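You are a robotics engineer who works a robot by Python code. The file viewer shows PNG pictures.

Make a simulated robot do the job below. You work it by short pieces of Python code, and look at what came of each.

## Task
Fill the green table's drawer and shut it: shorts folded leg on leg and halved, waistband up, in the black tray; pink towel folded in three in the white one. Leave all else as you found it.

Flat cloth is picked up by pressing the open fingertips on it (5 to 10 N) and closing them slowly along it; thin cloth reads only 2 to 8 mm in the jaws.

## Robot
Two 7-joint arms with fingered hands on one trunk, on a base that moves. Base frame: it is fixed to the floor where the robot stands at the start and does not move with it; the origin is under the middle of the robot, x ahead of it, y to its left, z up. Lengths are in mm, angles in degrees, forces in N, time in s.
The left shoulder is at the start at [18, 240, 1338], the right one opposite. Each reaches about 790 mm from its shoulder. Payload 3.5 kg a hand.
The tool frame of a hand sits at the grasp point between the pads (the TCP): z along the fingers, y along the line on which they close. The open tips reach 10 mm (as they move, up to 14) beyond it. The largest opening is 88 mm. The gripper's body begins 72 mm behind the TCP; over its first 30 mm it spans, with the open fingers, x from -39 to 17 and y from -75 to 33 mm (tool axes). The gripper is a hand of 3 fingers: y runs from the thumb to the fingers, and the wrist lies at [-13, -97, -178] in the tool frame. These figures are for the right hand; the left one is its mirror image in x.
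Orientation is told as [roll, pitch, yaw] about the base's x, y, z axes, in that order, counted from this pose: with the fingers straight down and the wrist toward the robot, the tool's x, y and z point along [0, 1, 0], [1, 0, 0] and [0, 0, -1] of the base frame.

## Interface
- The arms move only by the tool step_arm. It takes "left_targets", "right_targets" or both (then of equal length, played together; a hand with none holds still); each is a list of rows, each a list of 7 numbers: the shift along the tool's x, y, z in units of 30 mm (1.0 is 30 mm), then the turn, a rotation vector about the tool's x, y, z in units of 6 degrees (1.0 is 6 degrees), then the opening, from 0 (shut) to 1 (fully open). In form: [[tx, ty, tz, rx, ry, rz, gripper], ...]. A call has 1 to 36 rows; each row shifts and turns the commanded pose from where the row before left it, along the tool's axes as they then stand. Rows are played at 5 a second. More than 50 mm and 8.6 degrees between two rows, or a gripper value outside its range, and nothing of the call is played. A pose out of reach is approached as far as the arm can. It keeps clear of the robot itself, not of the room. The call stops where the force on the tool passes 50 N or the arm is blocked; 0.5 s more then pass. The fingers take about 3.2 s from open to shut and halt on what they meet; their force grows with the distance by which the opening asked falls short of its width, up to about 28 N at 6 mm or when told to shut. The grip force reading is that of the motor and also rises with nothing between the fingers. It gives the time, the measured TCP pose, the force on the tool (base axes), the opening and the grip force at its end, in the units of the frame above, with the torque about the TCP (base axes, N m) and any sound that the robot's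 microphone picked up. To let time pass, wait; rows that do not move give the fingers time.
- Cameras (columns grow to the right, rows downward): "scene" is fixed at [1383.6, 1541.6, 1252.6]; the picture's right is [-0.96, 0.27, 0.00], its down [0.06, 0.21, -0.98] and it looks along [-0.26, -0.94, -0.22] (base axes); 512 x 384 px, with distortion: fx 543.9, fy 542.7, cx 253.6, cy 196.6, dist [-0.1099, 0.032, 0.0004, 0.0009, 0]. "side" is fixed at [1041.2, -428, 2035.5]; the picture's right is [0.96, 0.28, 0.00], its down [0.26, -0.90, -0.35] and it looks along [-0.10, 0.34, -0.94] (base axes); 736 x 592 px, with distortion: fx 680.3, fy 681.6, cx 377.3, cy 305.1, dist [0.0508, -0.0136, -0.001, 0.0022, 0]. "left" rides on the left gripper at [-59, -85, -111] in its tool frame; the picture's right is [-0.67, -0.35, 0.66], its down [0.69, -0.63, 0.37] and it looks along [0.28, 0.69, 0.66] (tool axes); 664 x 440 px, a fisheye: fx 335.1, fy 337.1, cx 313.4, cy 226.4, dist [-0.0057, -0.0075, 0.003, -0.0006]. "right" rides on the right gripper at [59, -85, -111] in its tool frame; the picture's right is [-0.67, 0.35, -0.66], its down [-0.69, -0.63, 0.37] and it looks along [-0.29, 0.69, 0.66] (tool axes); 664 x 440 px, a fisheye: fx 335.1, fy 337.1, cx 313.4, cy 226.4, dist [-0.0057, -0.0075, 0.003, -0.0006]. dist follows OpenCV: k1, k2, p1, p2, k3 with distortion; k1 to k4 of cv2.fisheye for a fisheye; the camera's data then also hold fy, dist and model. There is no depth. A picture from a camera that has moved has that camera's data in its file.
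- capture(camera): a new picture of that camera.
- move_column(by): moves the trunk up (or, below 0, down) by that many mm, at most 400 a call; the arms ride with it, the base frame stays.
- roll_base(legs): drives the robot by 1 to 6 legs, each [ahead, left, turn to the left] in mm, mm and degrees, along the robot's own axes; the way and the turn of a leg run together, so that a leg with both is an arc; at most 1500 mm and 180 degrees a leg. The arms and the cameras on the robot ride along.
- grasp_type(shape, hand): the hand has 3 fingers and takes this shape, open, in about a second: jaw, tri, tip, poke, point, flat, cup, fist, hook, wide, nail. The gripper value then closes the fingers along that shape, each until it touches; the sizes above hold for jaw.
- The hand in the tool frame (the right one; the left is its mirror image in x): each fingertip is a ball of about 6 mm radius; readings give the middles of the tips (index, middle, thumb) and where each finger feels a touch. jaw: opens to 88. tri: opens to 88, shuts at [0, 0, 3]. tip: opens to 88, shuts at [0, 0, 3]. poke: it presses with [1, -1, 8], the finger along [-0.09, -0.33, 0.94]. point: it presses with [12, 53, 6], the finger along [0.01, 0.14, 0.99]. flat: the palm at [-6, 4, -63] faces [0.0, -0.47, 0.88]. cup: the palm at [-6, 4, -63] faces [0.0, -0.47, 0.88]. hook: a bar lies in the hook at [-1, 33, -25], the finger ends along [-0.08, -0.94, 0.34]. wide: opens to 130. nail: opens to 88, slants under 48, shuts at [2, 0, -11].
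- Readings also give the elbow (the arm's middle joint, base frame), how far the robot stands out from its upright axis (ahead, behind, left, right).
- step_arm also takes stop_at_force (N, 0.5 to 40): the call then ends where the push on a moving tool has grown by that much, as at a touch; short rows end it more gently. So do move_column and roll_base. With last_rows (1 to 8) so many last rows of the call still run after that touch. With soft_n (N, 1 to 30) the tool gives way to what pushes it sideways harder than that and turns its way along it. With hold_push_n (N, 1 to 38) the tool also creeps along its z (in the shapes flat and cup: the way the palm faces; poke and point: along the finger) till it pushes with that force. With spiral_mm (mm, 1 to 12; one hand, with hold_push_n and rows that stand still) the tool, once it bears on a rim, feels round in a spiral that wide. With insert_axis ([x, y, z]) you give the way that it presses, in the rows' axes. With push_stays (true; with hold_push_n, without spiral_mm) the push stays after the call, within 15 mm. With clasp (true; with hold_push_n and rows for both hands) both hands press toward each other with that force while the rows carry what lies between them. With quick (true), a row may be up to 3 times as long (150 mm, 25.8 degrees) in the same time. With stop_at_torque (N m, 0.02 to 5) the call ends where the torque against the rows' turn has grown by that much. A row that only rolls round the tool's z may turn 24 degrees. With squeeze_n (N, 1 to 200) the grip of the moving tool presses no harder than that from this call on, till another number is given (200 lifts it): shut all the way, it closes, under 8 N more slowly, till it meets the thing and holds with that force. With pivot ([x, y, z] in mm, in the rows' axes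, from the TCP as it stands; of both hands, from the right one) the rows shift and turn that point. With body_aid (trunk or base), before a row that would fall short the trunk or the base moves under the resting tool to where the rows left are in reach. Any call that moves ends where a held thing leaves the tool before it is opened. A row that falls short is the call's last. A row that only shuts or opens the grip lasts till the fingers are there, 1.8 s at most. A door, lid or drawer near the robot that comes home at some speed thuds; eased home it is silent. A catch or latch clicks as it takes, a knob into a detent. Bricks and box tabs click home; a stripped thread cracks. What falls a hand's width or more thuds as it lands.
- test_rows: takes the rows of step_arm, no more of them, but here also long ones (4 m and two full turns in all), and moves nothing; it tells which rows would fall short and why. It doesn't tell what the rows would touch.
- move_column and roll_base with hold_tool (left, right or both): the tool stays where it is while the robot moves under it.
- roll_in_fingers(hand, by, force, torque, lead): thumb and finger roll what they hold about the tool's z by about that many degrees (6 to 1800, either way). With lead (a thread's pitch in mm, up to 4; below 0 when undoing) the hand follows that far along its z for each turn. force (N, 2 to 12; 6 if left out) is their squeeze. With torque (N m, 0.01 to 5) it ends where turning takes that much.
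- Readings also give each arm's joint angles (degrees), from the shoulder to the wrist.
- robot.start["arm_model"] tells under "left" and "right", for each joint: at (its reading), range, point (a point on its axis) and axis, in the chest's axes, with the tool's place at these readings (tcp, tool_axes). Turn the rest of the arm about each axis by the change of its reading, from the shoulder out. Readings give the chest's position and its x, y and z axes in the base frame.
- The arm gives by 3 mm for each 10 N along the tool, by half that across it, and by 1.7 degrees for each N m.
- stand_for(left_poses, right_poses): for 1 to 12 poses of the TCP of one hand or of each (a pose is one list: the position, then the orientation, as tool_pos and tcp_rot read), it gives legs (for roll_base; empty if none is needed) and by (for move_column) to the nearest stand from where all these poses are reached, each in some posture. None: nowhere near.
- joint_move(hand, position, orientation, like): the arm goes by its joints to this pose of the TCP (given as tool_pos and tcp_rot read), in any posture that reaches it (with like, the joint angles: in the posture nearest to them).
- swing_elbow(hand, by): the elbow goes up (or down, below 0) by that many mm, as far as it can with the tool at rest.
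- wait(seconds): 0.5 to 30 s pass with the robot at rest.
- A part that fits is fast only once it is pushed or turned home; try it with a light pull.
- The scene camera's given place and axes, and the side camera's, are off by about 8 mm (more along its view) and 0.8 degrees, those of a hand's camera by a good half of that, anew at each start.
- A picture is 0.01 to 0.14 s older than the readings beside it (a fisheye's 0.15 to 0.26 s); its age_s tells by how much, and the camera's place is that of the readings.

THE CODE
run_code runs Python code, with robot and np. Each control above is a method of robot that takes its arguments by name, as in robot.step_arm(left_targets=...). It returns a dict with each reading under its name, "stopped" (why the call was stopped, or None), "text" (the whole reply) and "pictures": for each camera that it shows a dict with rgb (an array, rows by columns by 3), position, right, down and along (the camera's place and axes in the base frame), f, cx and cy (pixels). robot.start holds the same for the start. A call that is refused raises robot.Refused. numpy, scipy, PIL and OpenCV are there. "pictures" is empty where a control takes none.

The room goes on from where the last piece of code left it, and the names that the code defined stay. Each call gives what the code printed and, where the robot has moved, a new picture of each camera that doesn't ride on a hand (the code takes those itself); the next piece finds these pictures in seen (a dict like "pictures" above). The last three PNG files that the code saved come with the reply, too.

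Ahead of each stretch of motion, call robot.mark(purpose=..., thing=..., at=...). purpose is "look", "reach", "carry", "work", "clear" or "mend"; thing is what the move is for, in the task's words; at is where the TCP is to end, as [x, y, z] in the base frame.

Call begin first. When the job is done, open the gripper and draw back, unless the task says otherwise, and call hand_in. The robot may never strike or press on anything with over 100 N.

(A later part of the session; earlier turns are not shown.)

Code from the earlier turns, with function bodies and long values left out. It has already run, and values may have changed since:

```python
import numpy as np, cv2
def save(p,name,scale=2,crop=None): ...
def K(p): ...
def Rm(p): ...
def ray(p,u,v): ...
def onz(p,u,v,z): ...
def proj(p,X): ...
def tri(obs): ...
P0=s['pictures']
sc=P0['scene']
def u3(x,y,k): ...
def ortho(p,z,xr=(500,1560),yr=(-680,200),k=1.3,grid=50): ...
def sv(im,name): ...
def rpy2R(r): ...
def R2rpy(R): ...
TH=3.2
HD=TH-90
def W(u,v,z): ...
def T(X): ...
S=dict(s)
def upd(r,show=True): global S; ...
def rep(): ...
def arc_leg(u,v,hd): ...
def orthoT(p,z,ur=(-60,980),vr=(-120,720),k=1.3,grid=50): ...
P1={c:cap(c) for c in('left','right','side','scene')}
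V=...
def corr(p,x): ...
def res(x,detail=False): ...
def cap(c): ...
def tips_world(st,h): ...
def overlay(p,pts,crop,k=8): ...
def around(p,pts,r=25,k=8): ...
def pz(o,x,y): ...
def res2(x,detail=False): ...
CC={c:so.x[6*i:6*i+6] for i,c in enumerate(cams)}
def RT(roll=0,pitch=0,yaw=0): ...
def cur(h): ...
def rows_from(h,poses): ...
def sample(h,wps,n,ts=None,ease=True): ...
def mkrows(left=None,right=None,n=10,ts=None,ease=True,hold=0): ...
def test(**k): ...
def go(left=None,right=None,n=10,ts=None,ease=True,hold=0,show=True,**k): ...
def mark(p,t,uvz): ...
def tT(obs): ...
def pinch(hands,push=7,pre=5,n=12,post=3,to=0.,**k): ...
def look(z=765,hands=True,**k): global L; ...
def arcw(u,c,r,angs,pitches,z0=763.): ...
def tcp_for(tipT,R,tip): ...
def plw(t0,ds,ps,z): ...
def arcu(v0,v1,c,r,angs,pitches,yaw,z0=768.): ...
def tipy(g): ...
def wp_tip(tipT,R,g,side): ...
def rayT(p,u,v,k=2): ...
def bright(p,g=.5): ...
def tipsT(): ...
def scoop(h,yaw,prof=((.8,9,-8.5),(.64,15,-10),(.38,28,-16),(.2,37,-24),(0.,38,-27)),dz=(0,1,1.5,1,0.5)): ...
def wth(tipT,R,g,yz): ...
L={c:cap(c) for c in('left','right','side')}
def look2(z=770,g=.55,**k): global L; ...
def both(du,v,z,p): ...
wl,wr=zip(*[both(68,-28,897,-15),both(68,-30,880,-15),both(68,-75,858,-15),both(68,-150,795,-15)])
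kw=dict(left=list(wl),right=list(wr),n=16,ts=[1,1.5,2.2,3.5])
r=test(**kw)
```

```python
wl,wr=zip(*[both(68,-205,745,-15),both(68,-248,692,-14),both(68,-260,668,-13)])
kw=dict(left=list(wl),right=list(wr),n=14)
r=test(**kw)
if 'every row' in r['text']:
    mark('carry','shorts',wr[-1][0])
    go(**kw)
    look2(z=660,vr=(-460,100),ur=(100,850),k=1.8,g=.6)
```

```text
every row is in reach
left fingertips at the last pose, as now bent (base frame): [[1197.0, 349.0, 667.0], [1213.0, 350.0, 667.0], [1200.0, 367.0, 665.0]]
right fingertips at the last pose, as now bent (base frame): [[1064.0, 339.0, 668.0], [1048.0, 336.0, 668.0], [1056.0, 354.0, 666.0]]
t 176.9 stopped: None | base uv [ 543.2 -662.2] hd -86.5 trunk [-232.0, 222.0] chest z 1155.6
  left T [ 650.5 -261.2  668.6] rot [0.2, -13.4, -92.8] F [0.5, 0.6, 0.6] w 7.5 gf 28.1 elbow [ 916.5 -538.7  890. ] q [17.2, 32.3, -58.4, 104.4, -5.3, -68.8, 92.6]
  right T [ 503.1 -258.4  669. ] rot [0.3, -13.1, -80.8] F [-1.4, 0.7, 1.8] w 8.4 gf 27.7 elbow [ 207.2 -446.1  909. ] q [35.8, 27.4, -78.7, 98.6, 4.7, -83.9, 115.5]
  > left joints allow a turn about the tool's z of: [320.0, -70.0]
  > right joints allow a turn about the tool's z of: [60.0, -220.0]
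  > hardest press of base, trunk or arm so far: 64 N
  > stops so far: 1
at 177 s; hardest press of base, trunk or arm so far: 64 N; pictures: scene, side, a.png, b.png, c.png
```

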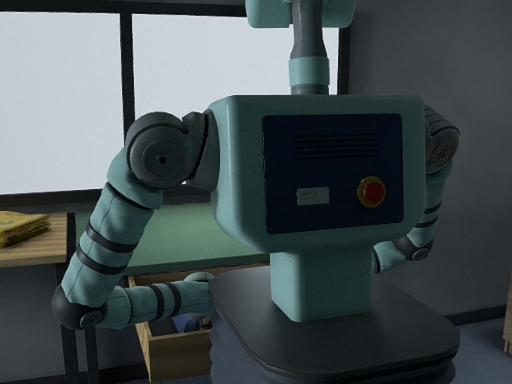

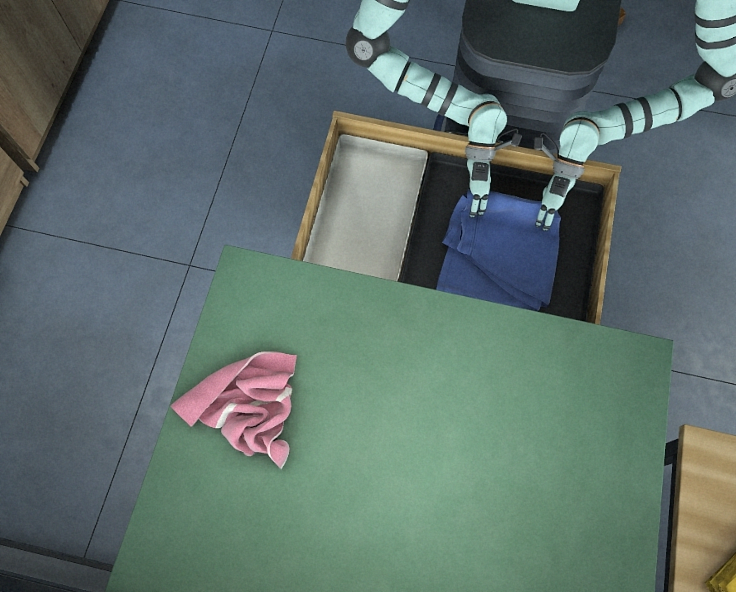

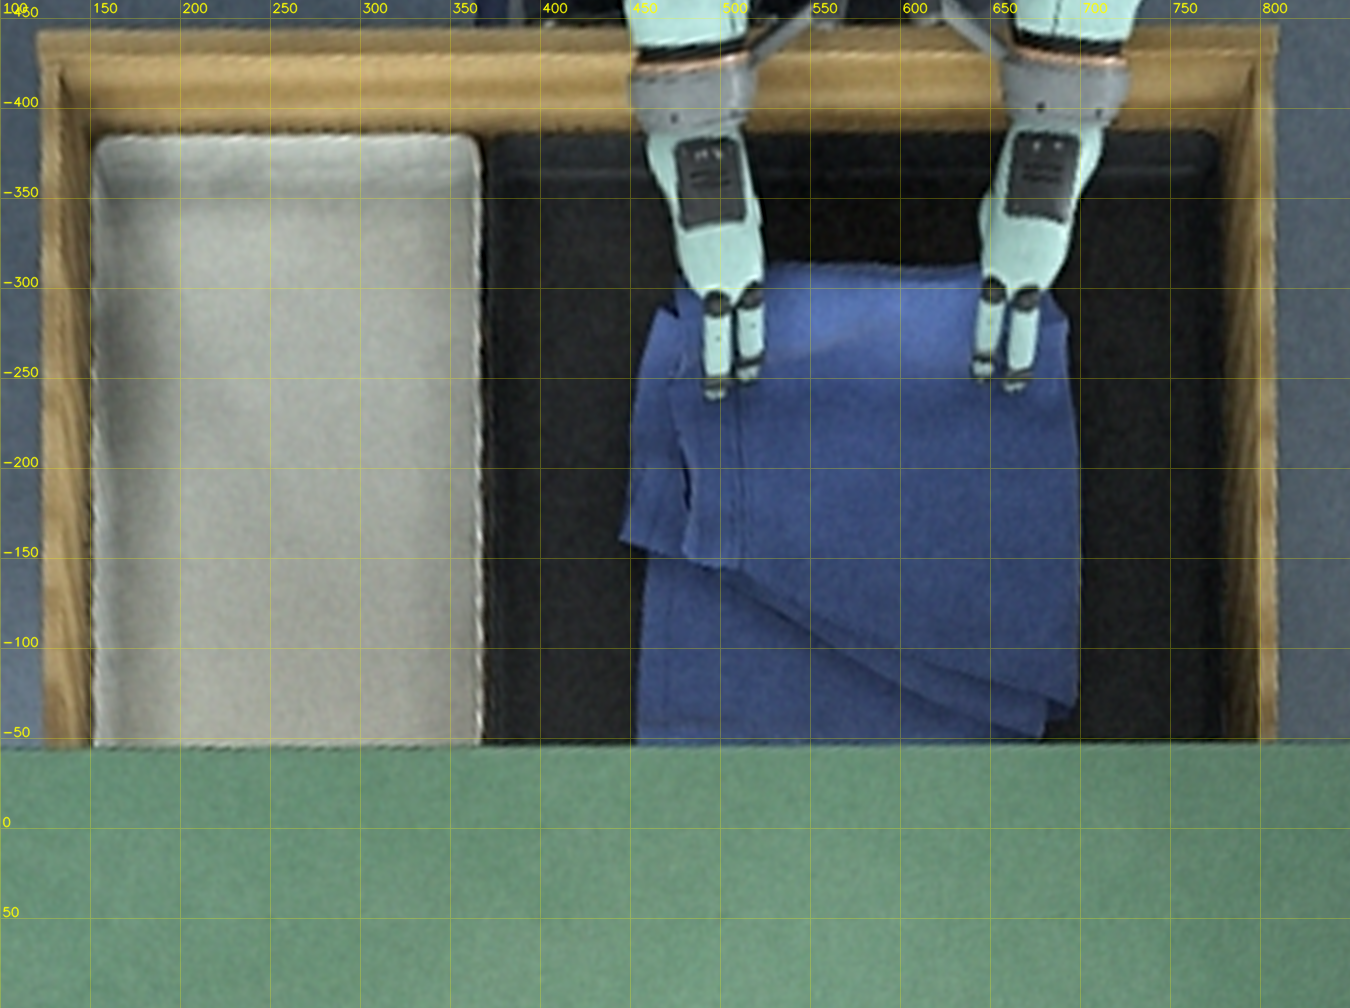

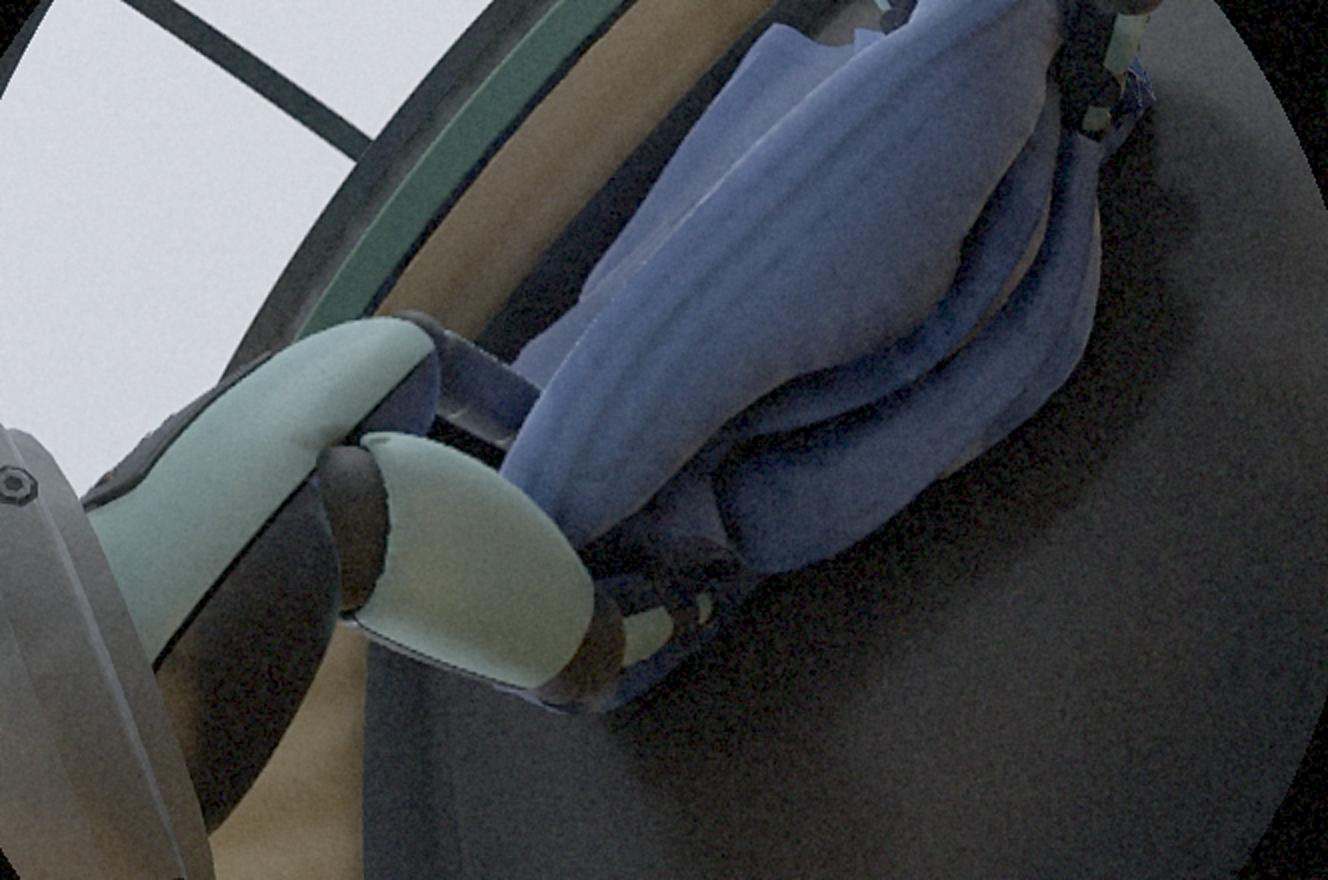

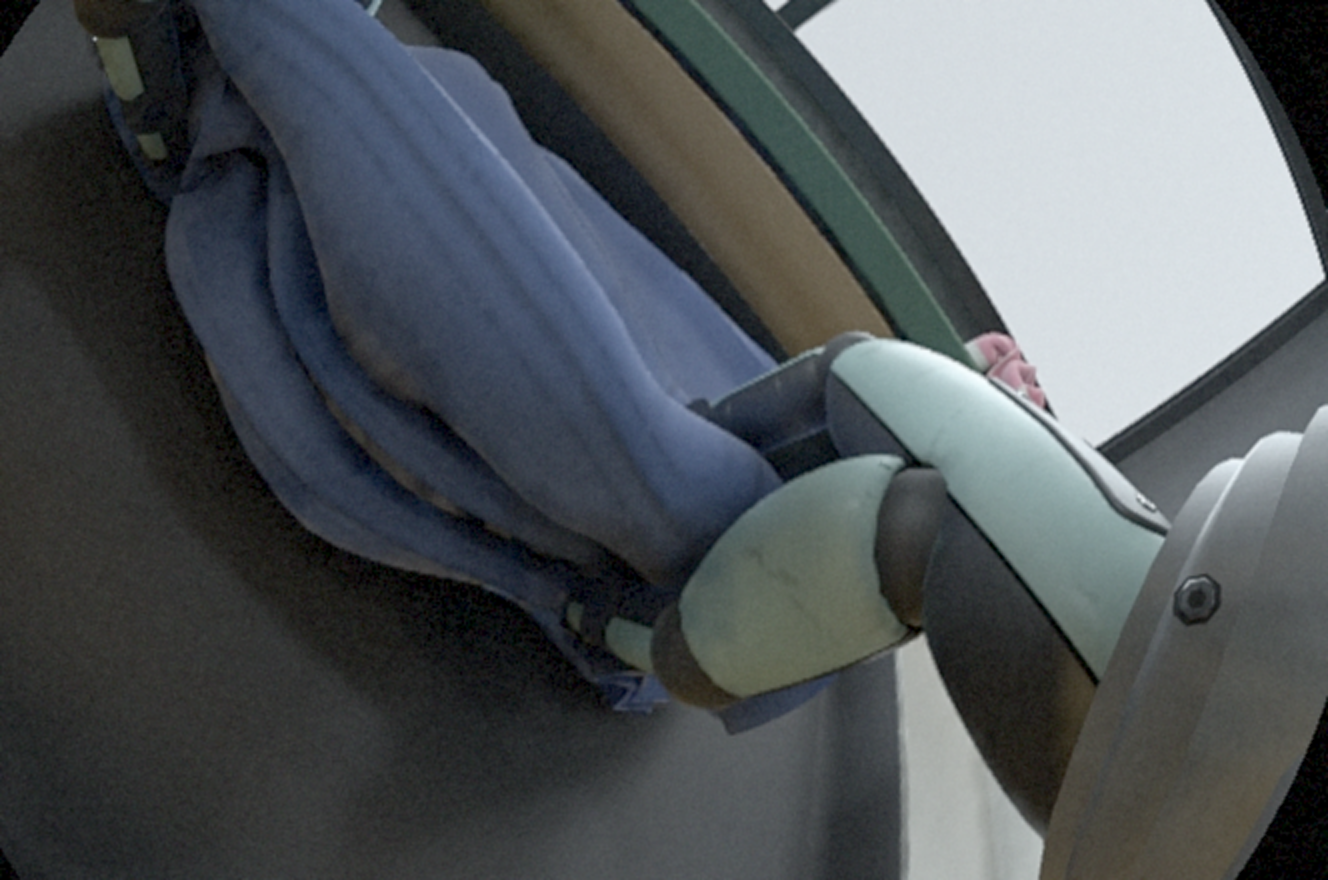

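```python
def both_g(du,v,z,p,g): 
    a,b=both(du,v,z,p); return a+(g,),b+(g,)
wl,wr=zip(*[both_g(68,-275,671,-8,.4),both_g(68,-305,678,-2,.72),both_g(68,-308,720,0,.75),both_g(68,-270,810,-8,.75)])
kw=dict(left=list(wl),right=list(wr),n=20,ts=[1.3,2.4,3.1,4])
r=test(**kw)
if 'every row' in r['text']:
    mark('clear','shorts',wr[-1][0])
    go(**kw)
    look2(z=660,vr=(-460,100),ur=(100,850),k=1.8,g=.6)
```

```text
every row is in reach
left fingertips at the last pose, as now bent (base frame): [[1198.0, 360.0, 807.0], [1214.0, 360.0, 807.0], [1200.0, 378.0, 807.0]]
right fingertips at the last pose, as now bent (base frame): [[1064.0, 349.0, 807.0], [1048.0, 346.0, 808.0], [1056.0, 364.0, 807.0]]
t 182.0 stopped: None | base uv [ 543.2 -662.2] hd -86.5 trunk [-232.0, 222.0] chest z 1155.3
  left T [ 650.8 -271.9  808.3] rot [-0.4, -8.0, -92.8] F [3.2, -0.2, -0.2] w 66.7 gf 0.0 elbow [ 922.6 -522.3  897. ] q [19.4, 33.2, -45.9, 130.9, 27.0, -101.5, 86.0]
  right T [ 503.3 -267.5  808.6] rot [-0.4, -8.0, -80.8] F [-1.9, 0.6, -1.6] w 68.6 gf 0.2 elbow [ 200.5 -432.5  920. ] q [37.3, 28.9, -63.1, 123.8, 33.7, -114.0, 108.8]
  > left joints allow a turn about the tool's z of: [320.0, -60.0]
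  > right joints allow a turn about the tool's z of: [50.0, -90.0]
  > hardest press of base, trunk or arm so far: 64 N
  > stops so far: 1
at 182 s; hardest press of base, trunk or arm so far: 64 N; pictures: scene, side, a.png, b.png, c.png
```

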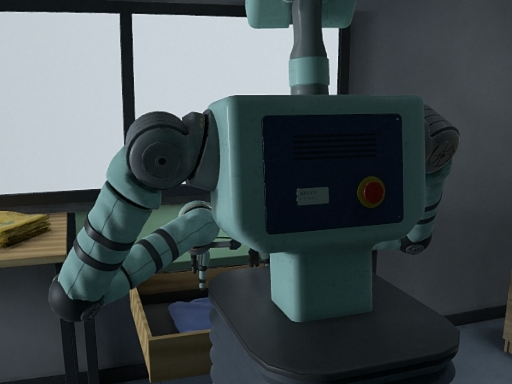

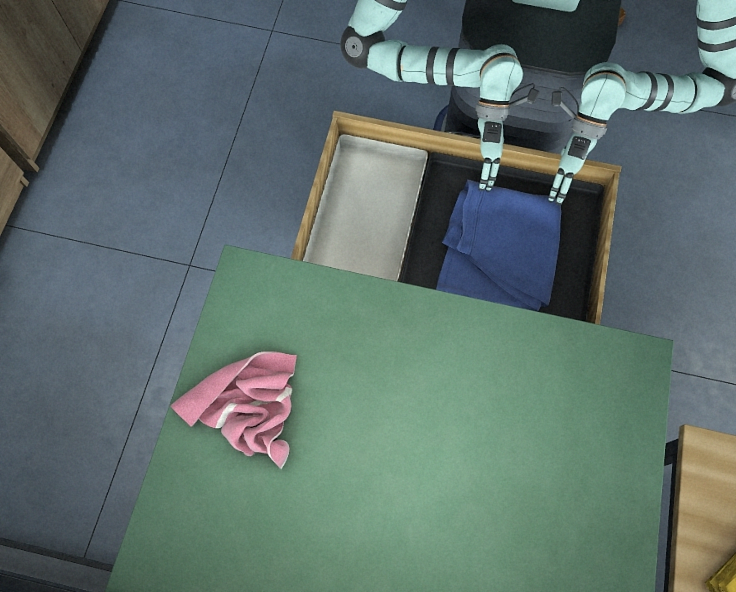

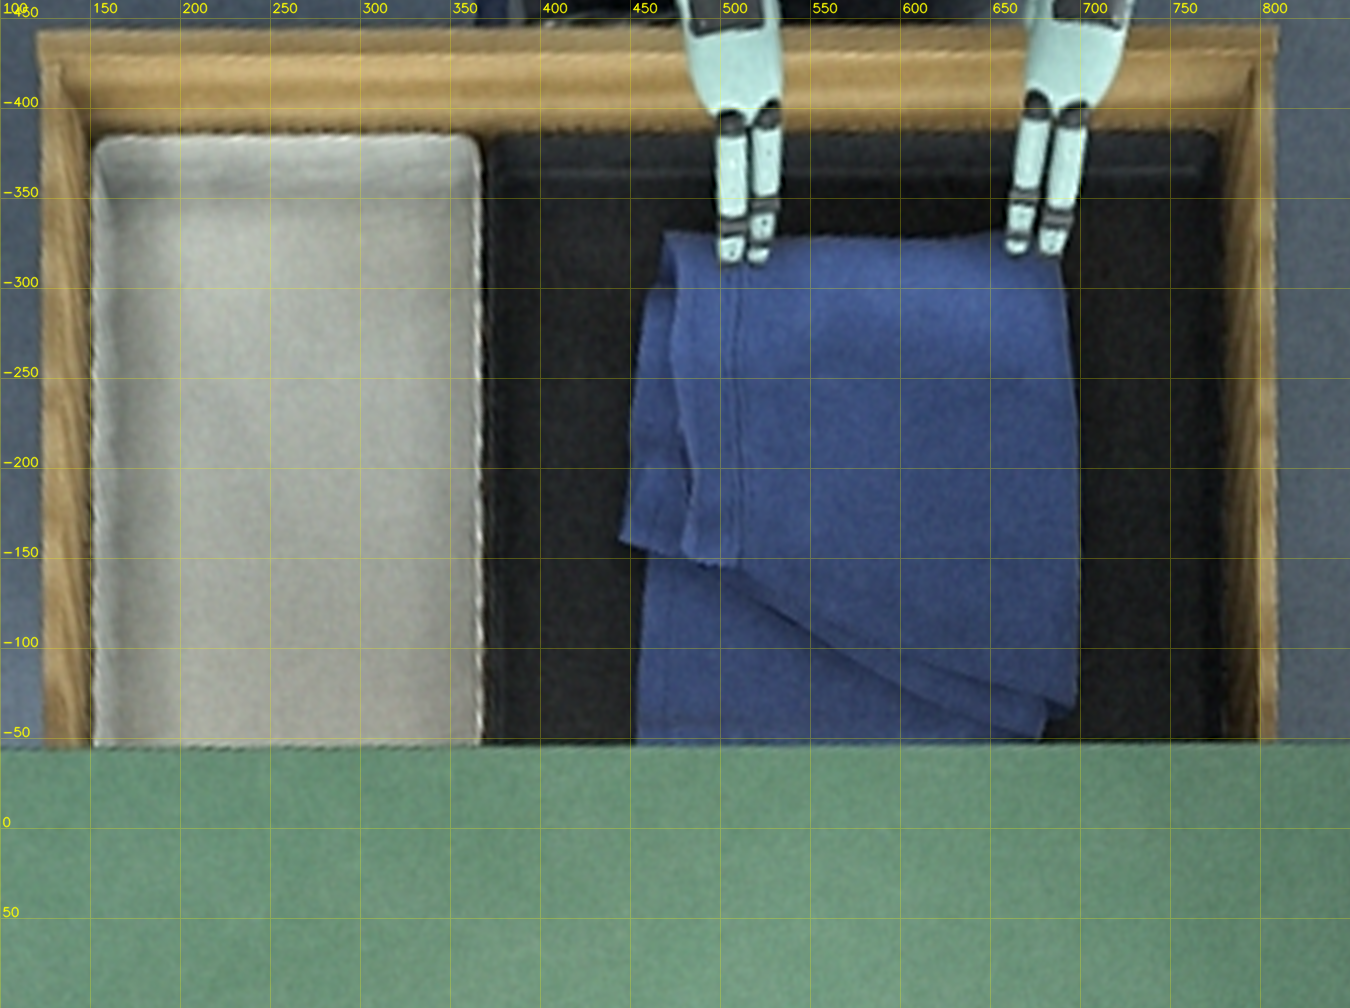

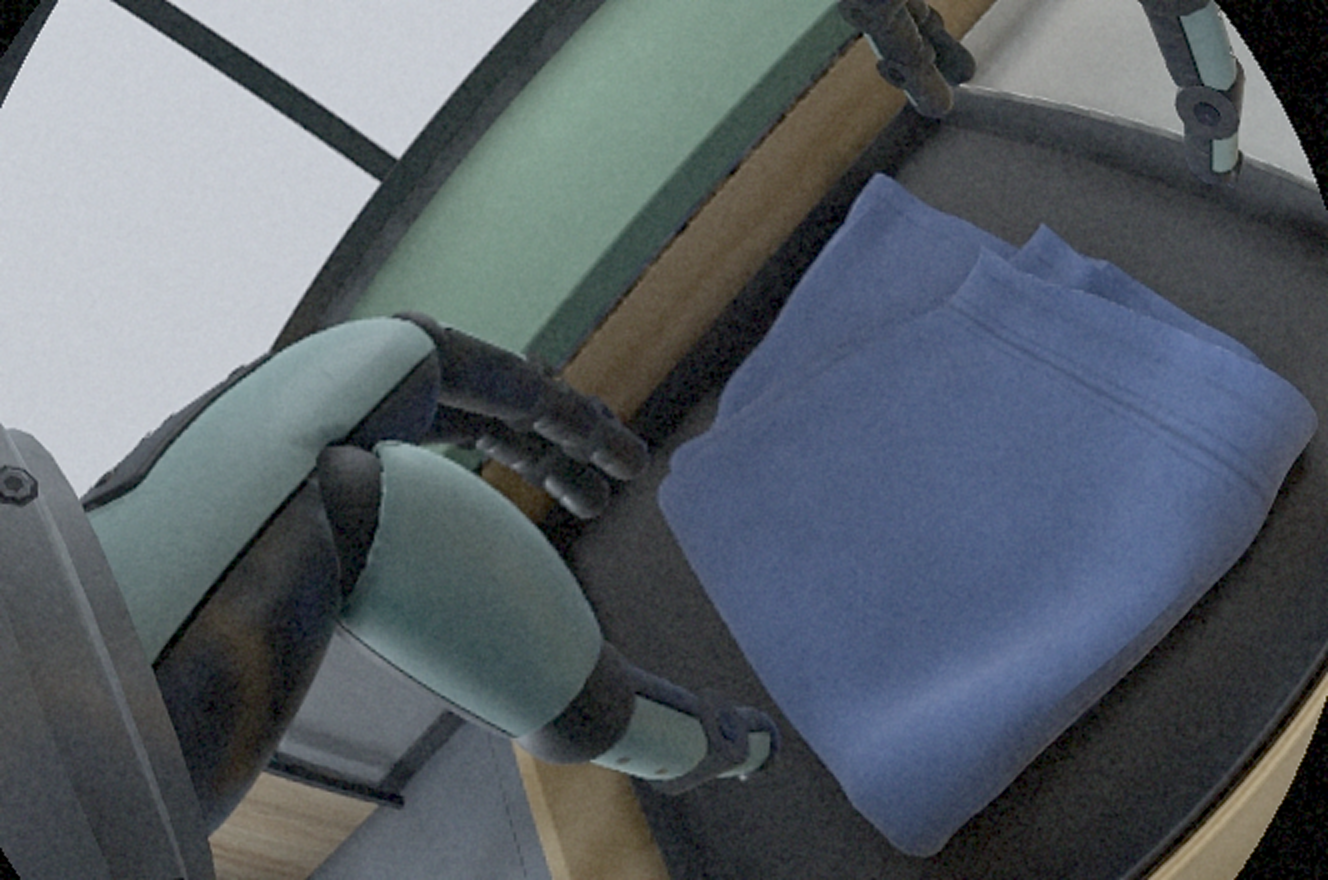

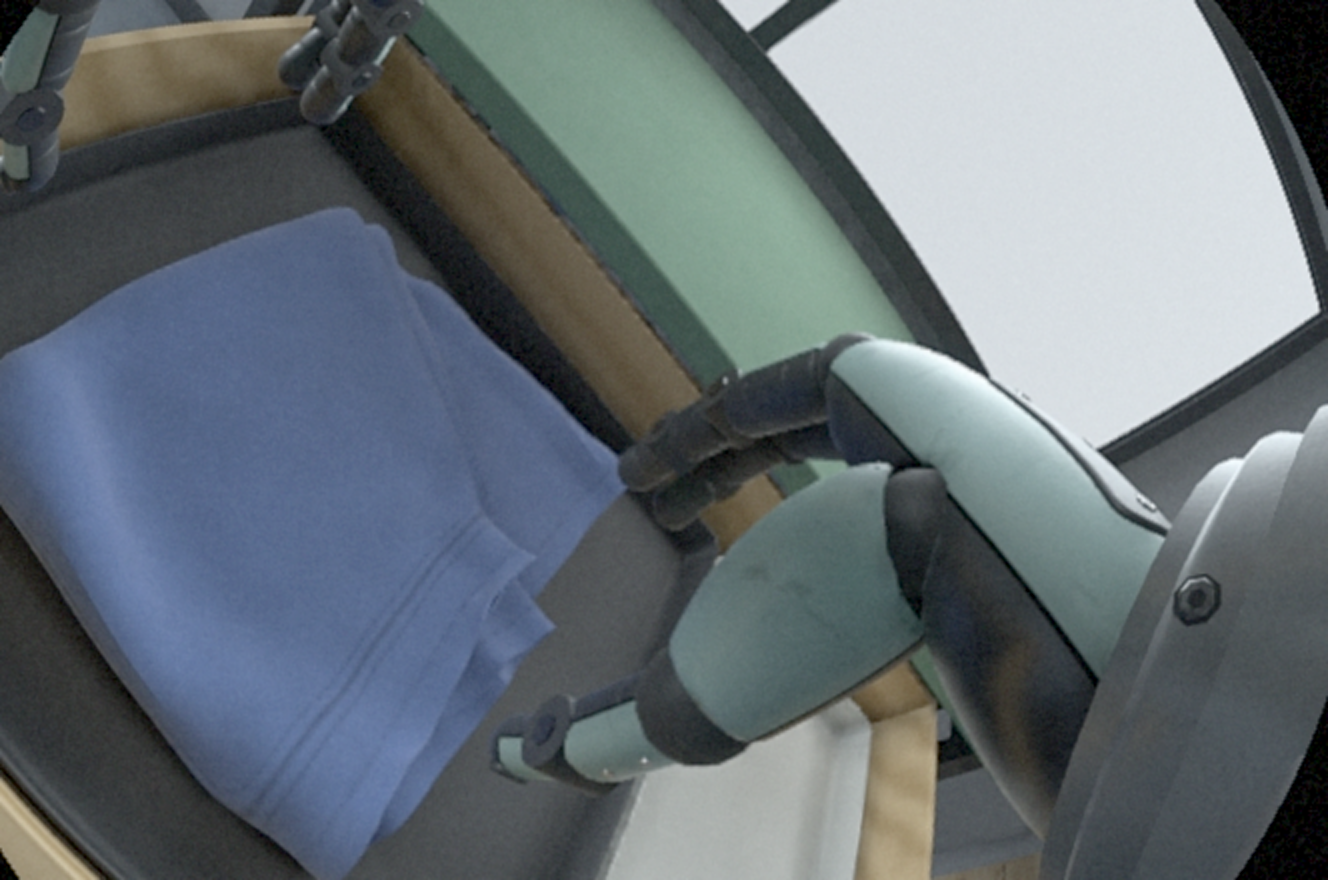

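```python
print('shorts near corners',tT([(L['left'],1316,418,2),(L['side'],934,361,2)]),tT([(L['left'],925,855,2),(L['side'],1120,404,2)]),'far hem',tT([(L['left'],879,173,2),(L['right'],630,478,2)]))
acc=np.mean([cap('side')['rgb'].astype(float) for _ in range(12)],0)
ps=dict(L['side']); ps['rgb']=acc.astype(np.uint8)
sv(orthoT(ps,780,ur=(-20,290),vr=(160,440),k=4.4,grid=50),'a.png')
def cr(p,c,k): 
    im=p['rgb'][c[1]:c[3],c[0]:c[2]]; return cv2.resize((255*(im/255.)**.8).astype(np.uint8),None,fx=k,fy=k,interpolation=cv2.INTER_CUBIC)
ims=[cr(P0['left'],(410,5,570,125),4.5),cr(P0['right'],(230,45,390,185),4.5)[:540],cr(P1['left'],(450,0,610,120),4.5),cr(P1['right'],(240,85,400,205),4.5)]
sv(np.vstack([np.hstack(ims[:2]),np.hstack(ims[2:])]),'b.png')
sv(cr(sc,(255,190,345,240),14),'c.png')
```

```text
shorts near corners (array([ 468.2, -327.1,  663.5]), [1.1, 1.1]) (array([ 683.9, -322.2,  657.6]), [2.3, 2.3]) far hem (array([455. , -41.6, 672.5]), [1.1, 1.1])
at 182 s; hardest press of base, trunk or arm so far: 64 N; pictures: a.png, b.png, c.png
```

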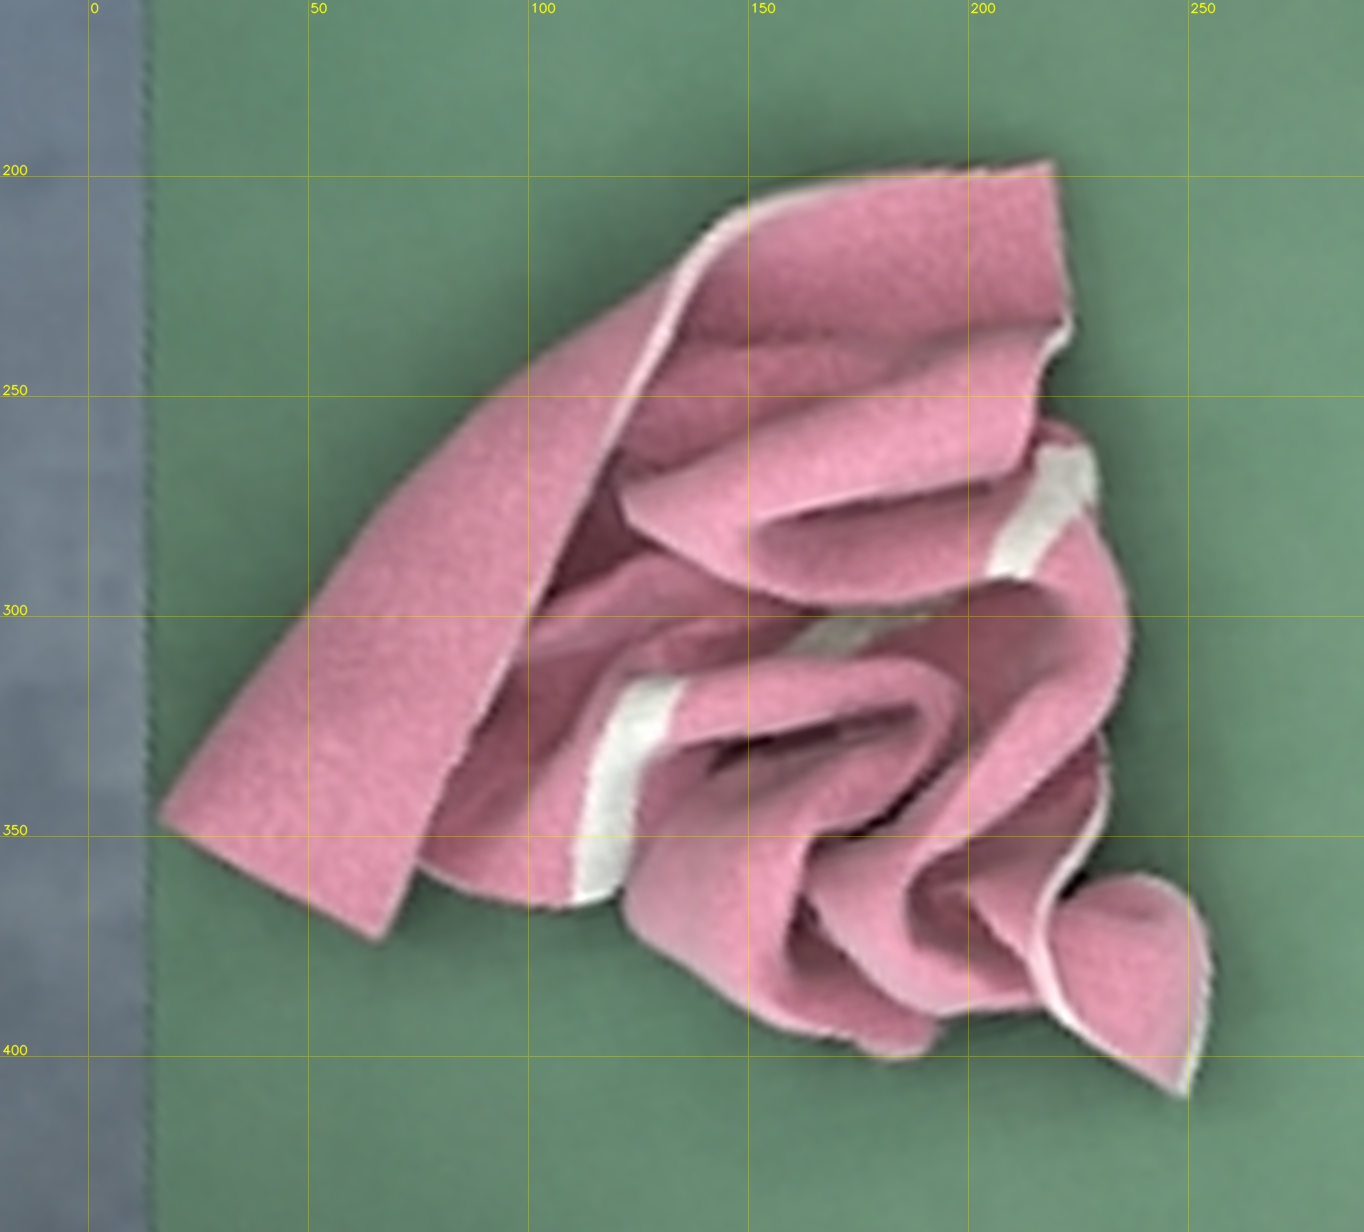

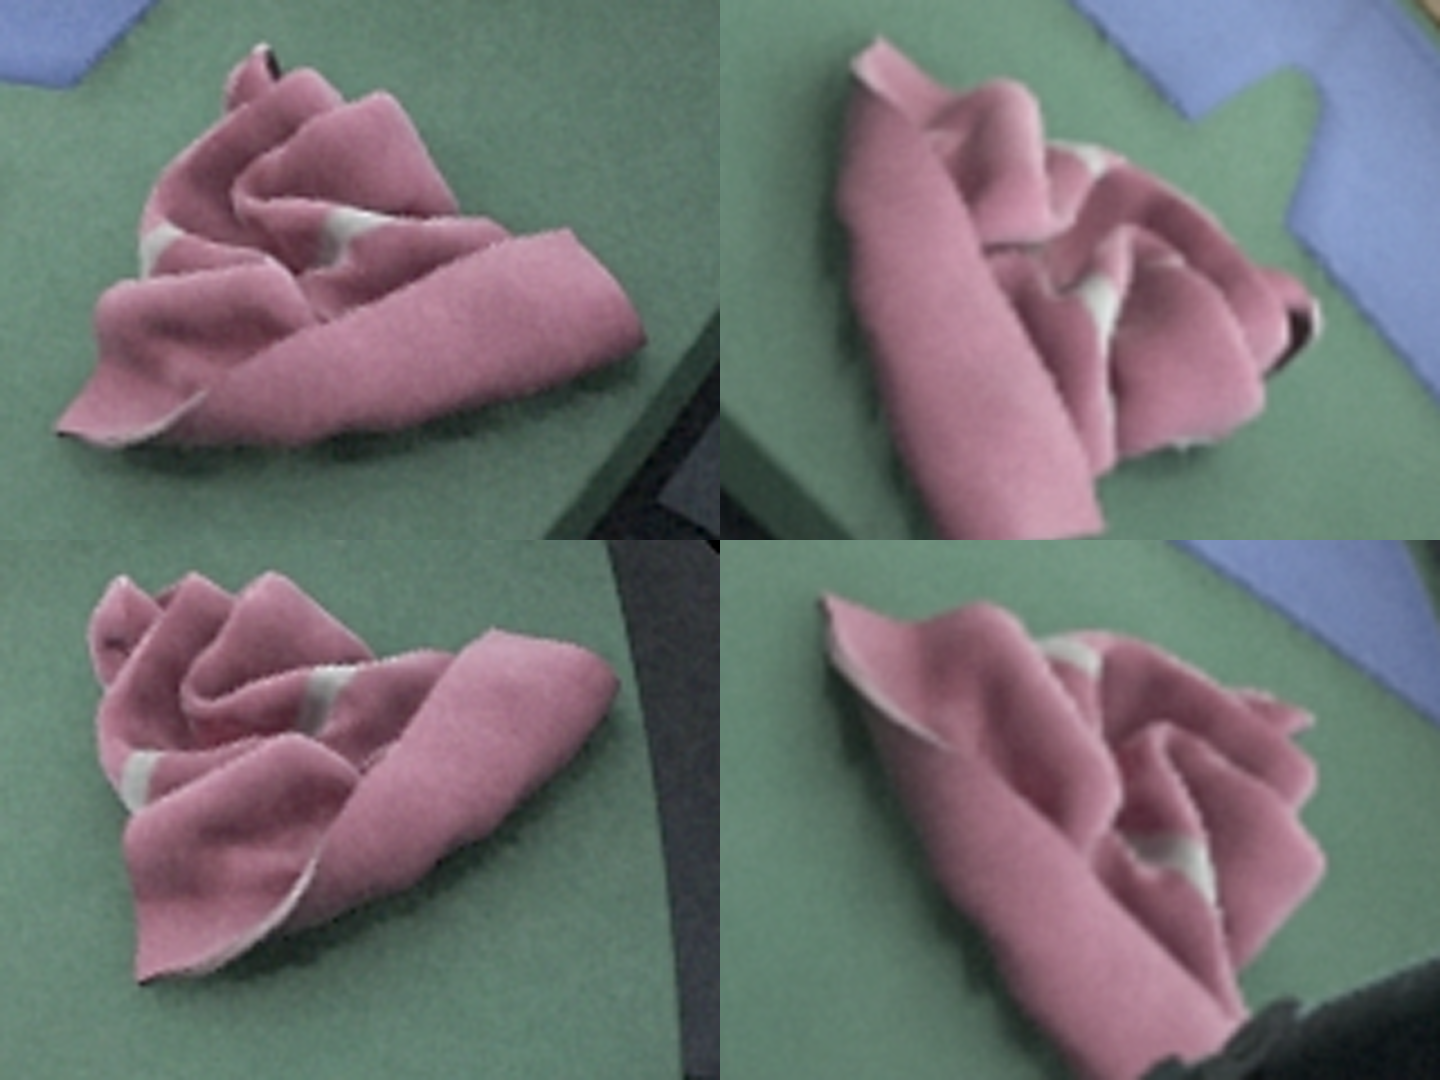

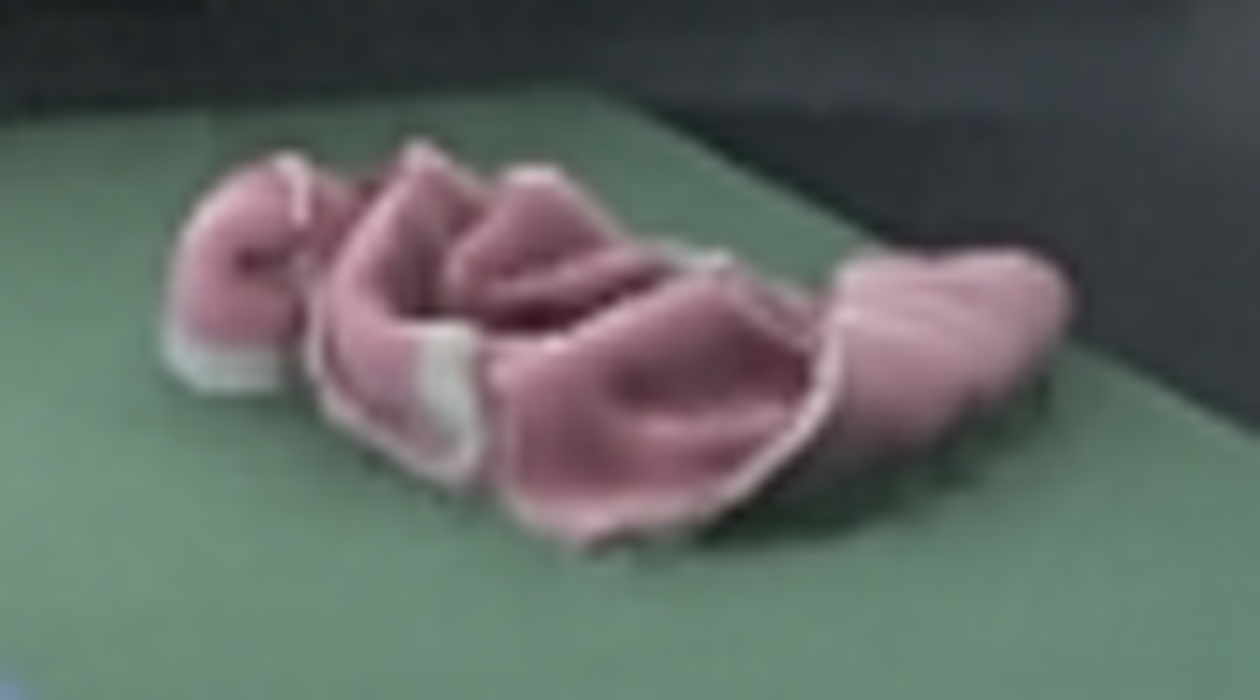

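```python
Pc={k:corr(V[k][1],CC[V[k][0]]) for k in V}
def zc(o,x,y,k=4.5): return (o[0]+(x+.5)/k-.5,o[1]+(y+.5)/k-.5)
def sdpt(u,v,z=780): return tuple(proj(ps,W(u,v,z))[0])
def t3(obs):
    X,e=tri([(p,*uv) for p,uv in obs]); return T(X),e
print('D',t3([(ps,sdpt(66,373.5)),(Pc['l0'],zc((410,5),570,229)),(Pc['l1'],zc((450,0),491,88)),(Pc['r0'],zc((230,45),386,531))]))
print('C',t3([(ps,sdpt(16,347)),(Pc['l0'],zc((410,5),648,343)),(Pc['l1'],zc((450,0),620,141)),(Pc['r0'],u3(567,347,2))]))
print('A',t3([(ps,sdpt(219.5,196.5)),(Pc['l0'],zc((410,5),56,432)),(Pc['l1'],zc((450,0),138,442)),(Pc['r0'],zc((230,45),160,37)),(Pc['r1'],zc((240,85),105,55))]))
print('edge rise',t3([(ps,sdpt(130,234)),(Pc['l0'],zc((410,5),207,393)),(Pc['l1'],zc((450,0),318,318))]))
print('ridge by A',t3([(ps,sdpt(213,252)),(Pc['l0'],zc((410,5),105,292)),(Pc['l1'],zc((450,0),130,285))]))
print('stripe edge',t3([(ps,sdpt(115,365)),(Pc['r0'],zc((230,45),385,465))]))
print('B',t3([(ps,sdpt(249,409)),(Pc['r1'],zc((240,85),594,178))]))
```

```text
D (array([ 67.2, 373.1, 780.8]), [1.1, 0.7, 0.5, 0.3])
C (array([ 14.3, 345.3, 771.9]), [1.2, 2.5, 1.5, 1.4])
A (array([216.1, 192.5, 764.6]), [0.5, 1.6, 0.5, 0.2, 1.5])
edge rise (array([137.3, 230.6, 790.6]), [7.4, 5.4, 2.3])
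ridge by A (array([217.4, 251. , 793.1]), [4.2, 4.0, 0.8])
stripe edge (array([111.7, 364.3, 768.2]), [0.7, 0.7])
B (array([251.3, 411.9, 801.5]), [1.6, 1.6])
at 182 s; hardest press of base, trunk or arm so far: 64 N; pictures: none, as the robot has not moved
```

```python
def arc_between(a,b):
    P=W(b[0],b[1],0)[:2]-W(a[0],a[1],0)[:2]; th=np.radians((b[2]-a[2]+180)%360-180)
    an=-np.radians(a[2])-th/2; c,sn=np.cos(an),np.sin(an); k=1 if abs(th)<1e-6 else (th/2)/np.sin(th/2)
    return [float(k*(c*P[0]-sn*P[1])),float(k*(sn*P[0]+c*P[1])),float(np.degrees(th))]
mark('reach','pink towel',(195,205,775))
upd(robot.move_column(by=85),False)
legs=[arc_leg(-170,-650,HD+35),arc_between((-170,-650,HD+35),(-285,190,TH))]
print(legs)
upd(robot.roll_base(legs=legs))
look2(z=775,vr=(-100,600),ur=(-200,600),k=1.6,g=.9)
```

```text
[[-207.77314967516398, -693.8972139404169, 34.69999999999999], [297.14045551237155, -829.6804326081257, 55.0]]
t 192.3 stopped: None | base uv [-291.7  195.3] hd 3.5 trunk [-318.0, 137.0] chest z 1242.4
  left T [ 95.3  87.1 893.3] rot [-0.3, -7.9, -3.0] F [1.0, 0.4, 0.1] w 66.7 gf 0.1 elbow [-254.7  -66.3  940. ] q [0.8, 6.4, -26.1, 124.8, 17.0, -92.7, 48.2]
  right T [ 98.8 235.2 893.5] rot [-0.4, -7.9, 9.2] F [-0.3, -1.5, 0.2] w 68.6 gf 0.2 elbow [-226.9  422.   942. ] q [6.2, 0.8, -35.4, 117.7, 9.0, -96.6, 57.6]
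  > hardest press of base, trunk or arm so far: 64 N
  > stops so far: 1
  > cut short: leg 2
at 192 s; hardest press of base, trunk or arm so far: 64 N; pictures: scene, side, a.png, b.png, c.png
```

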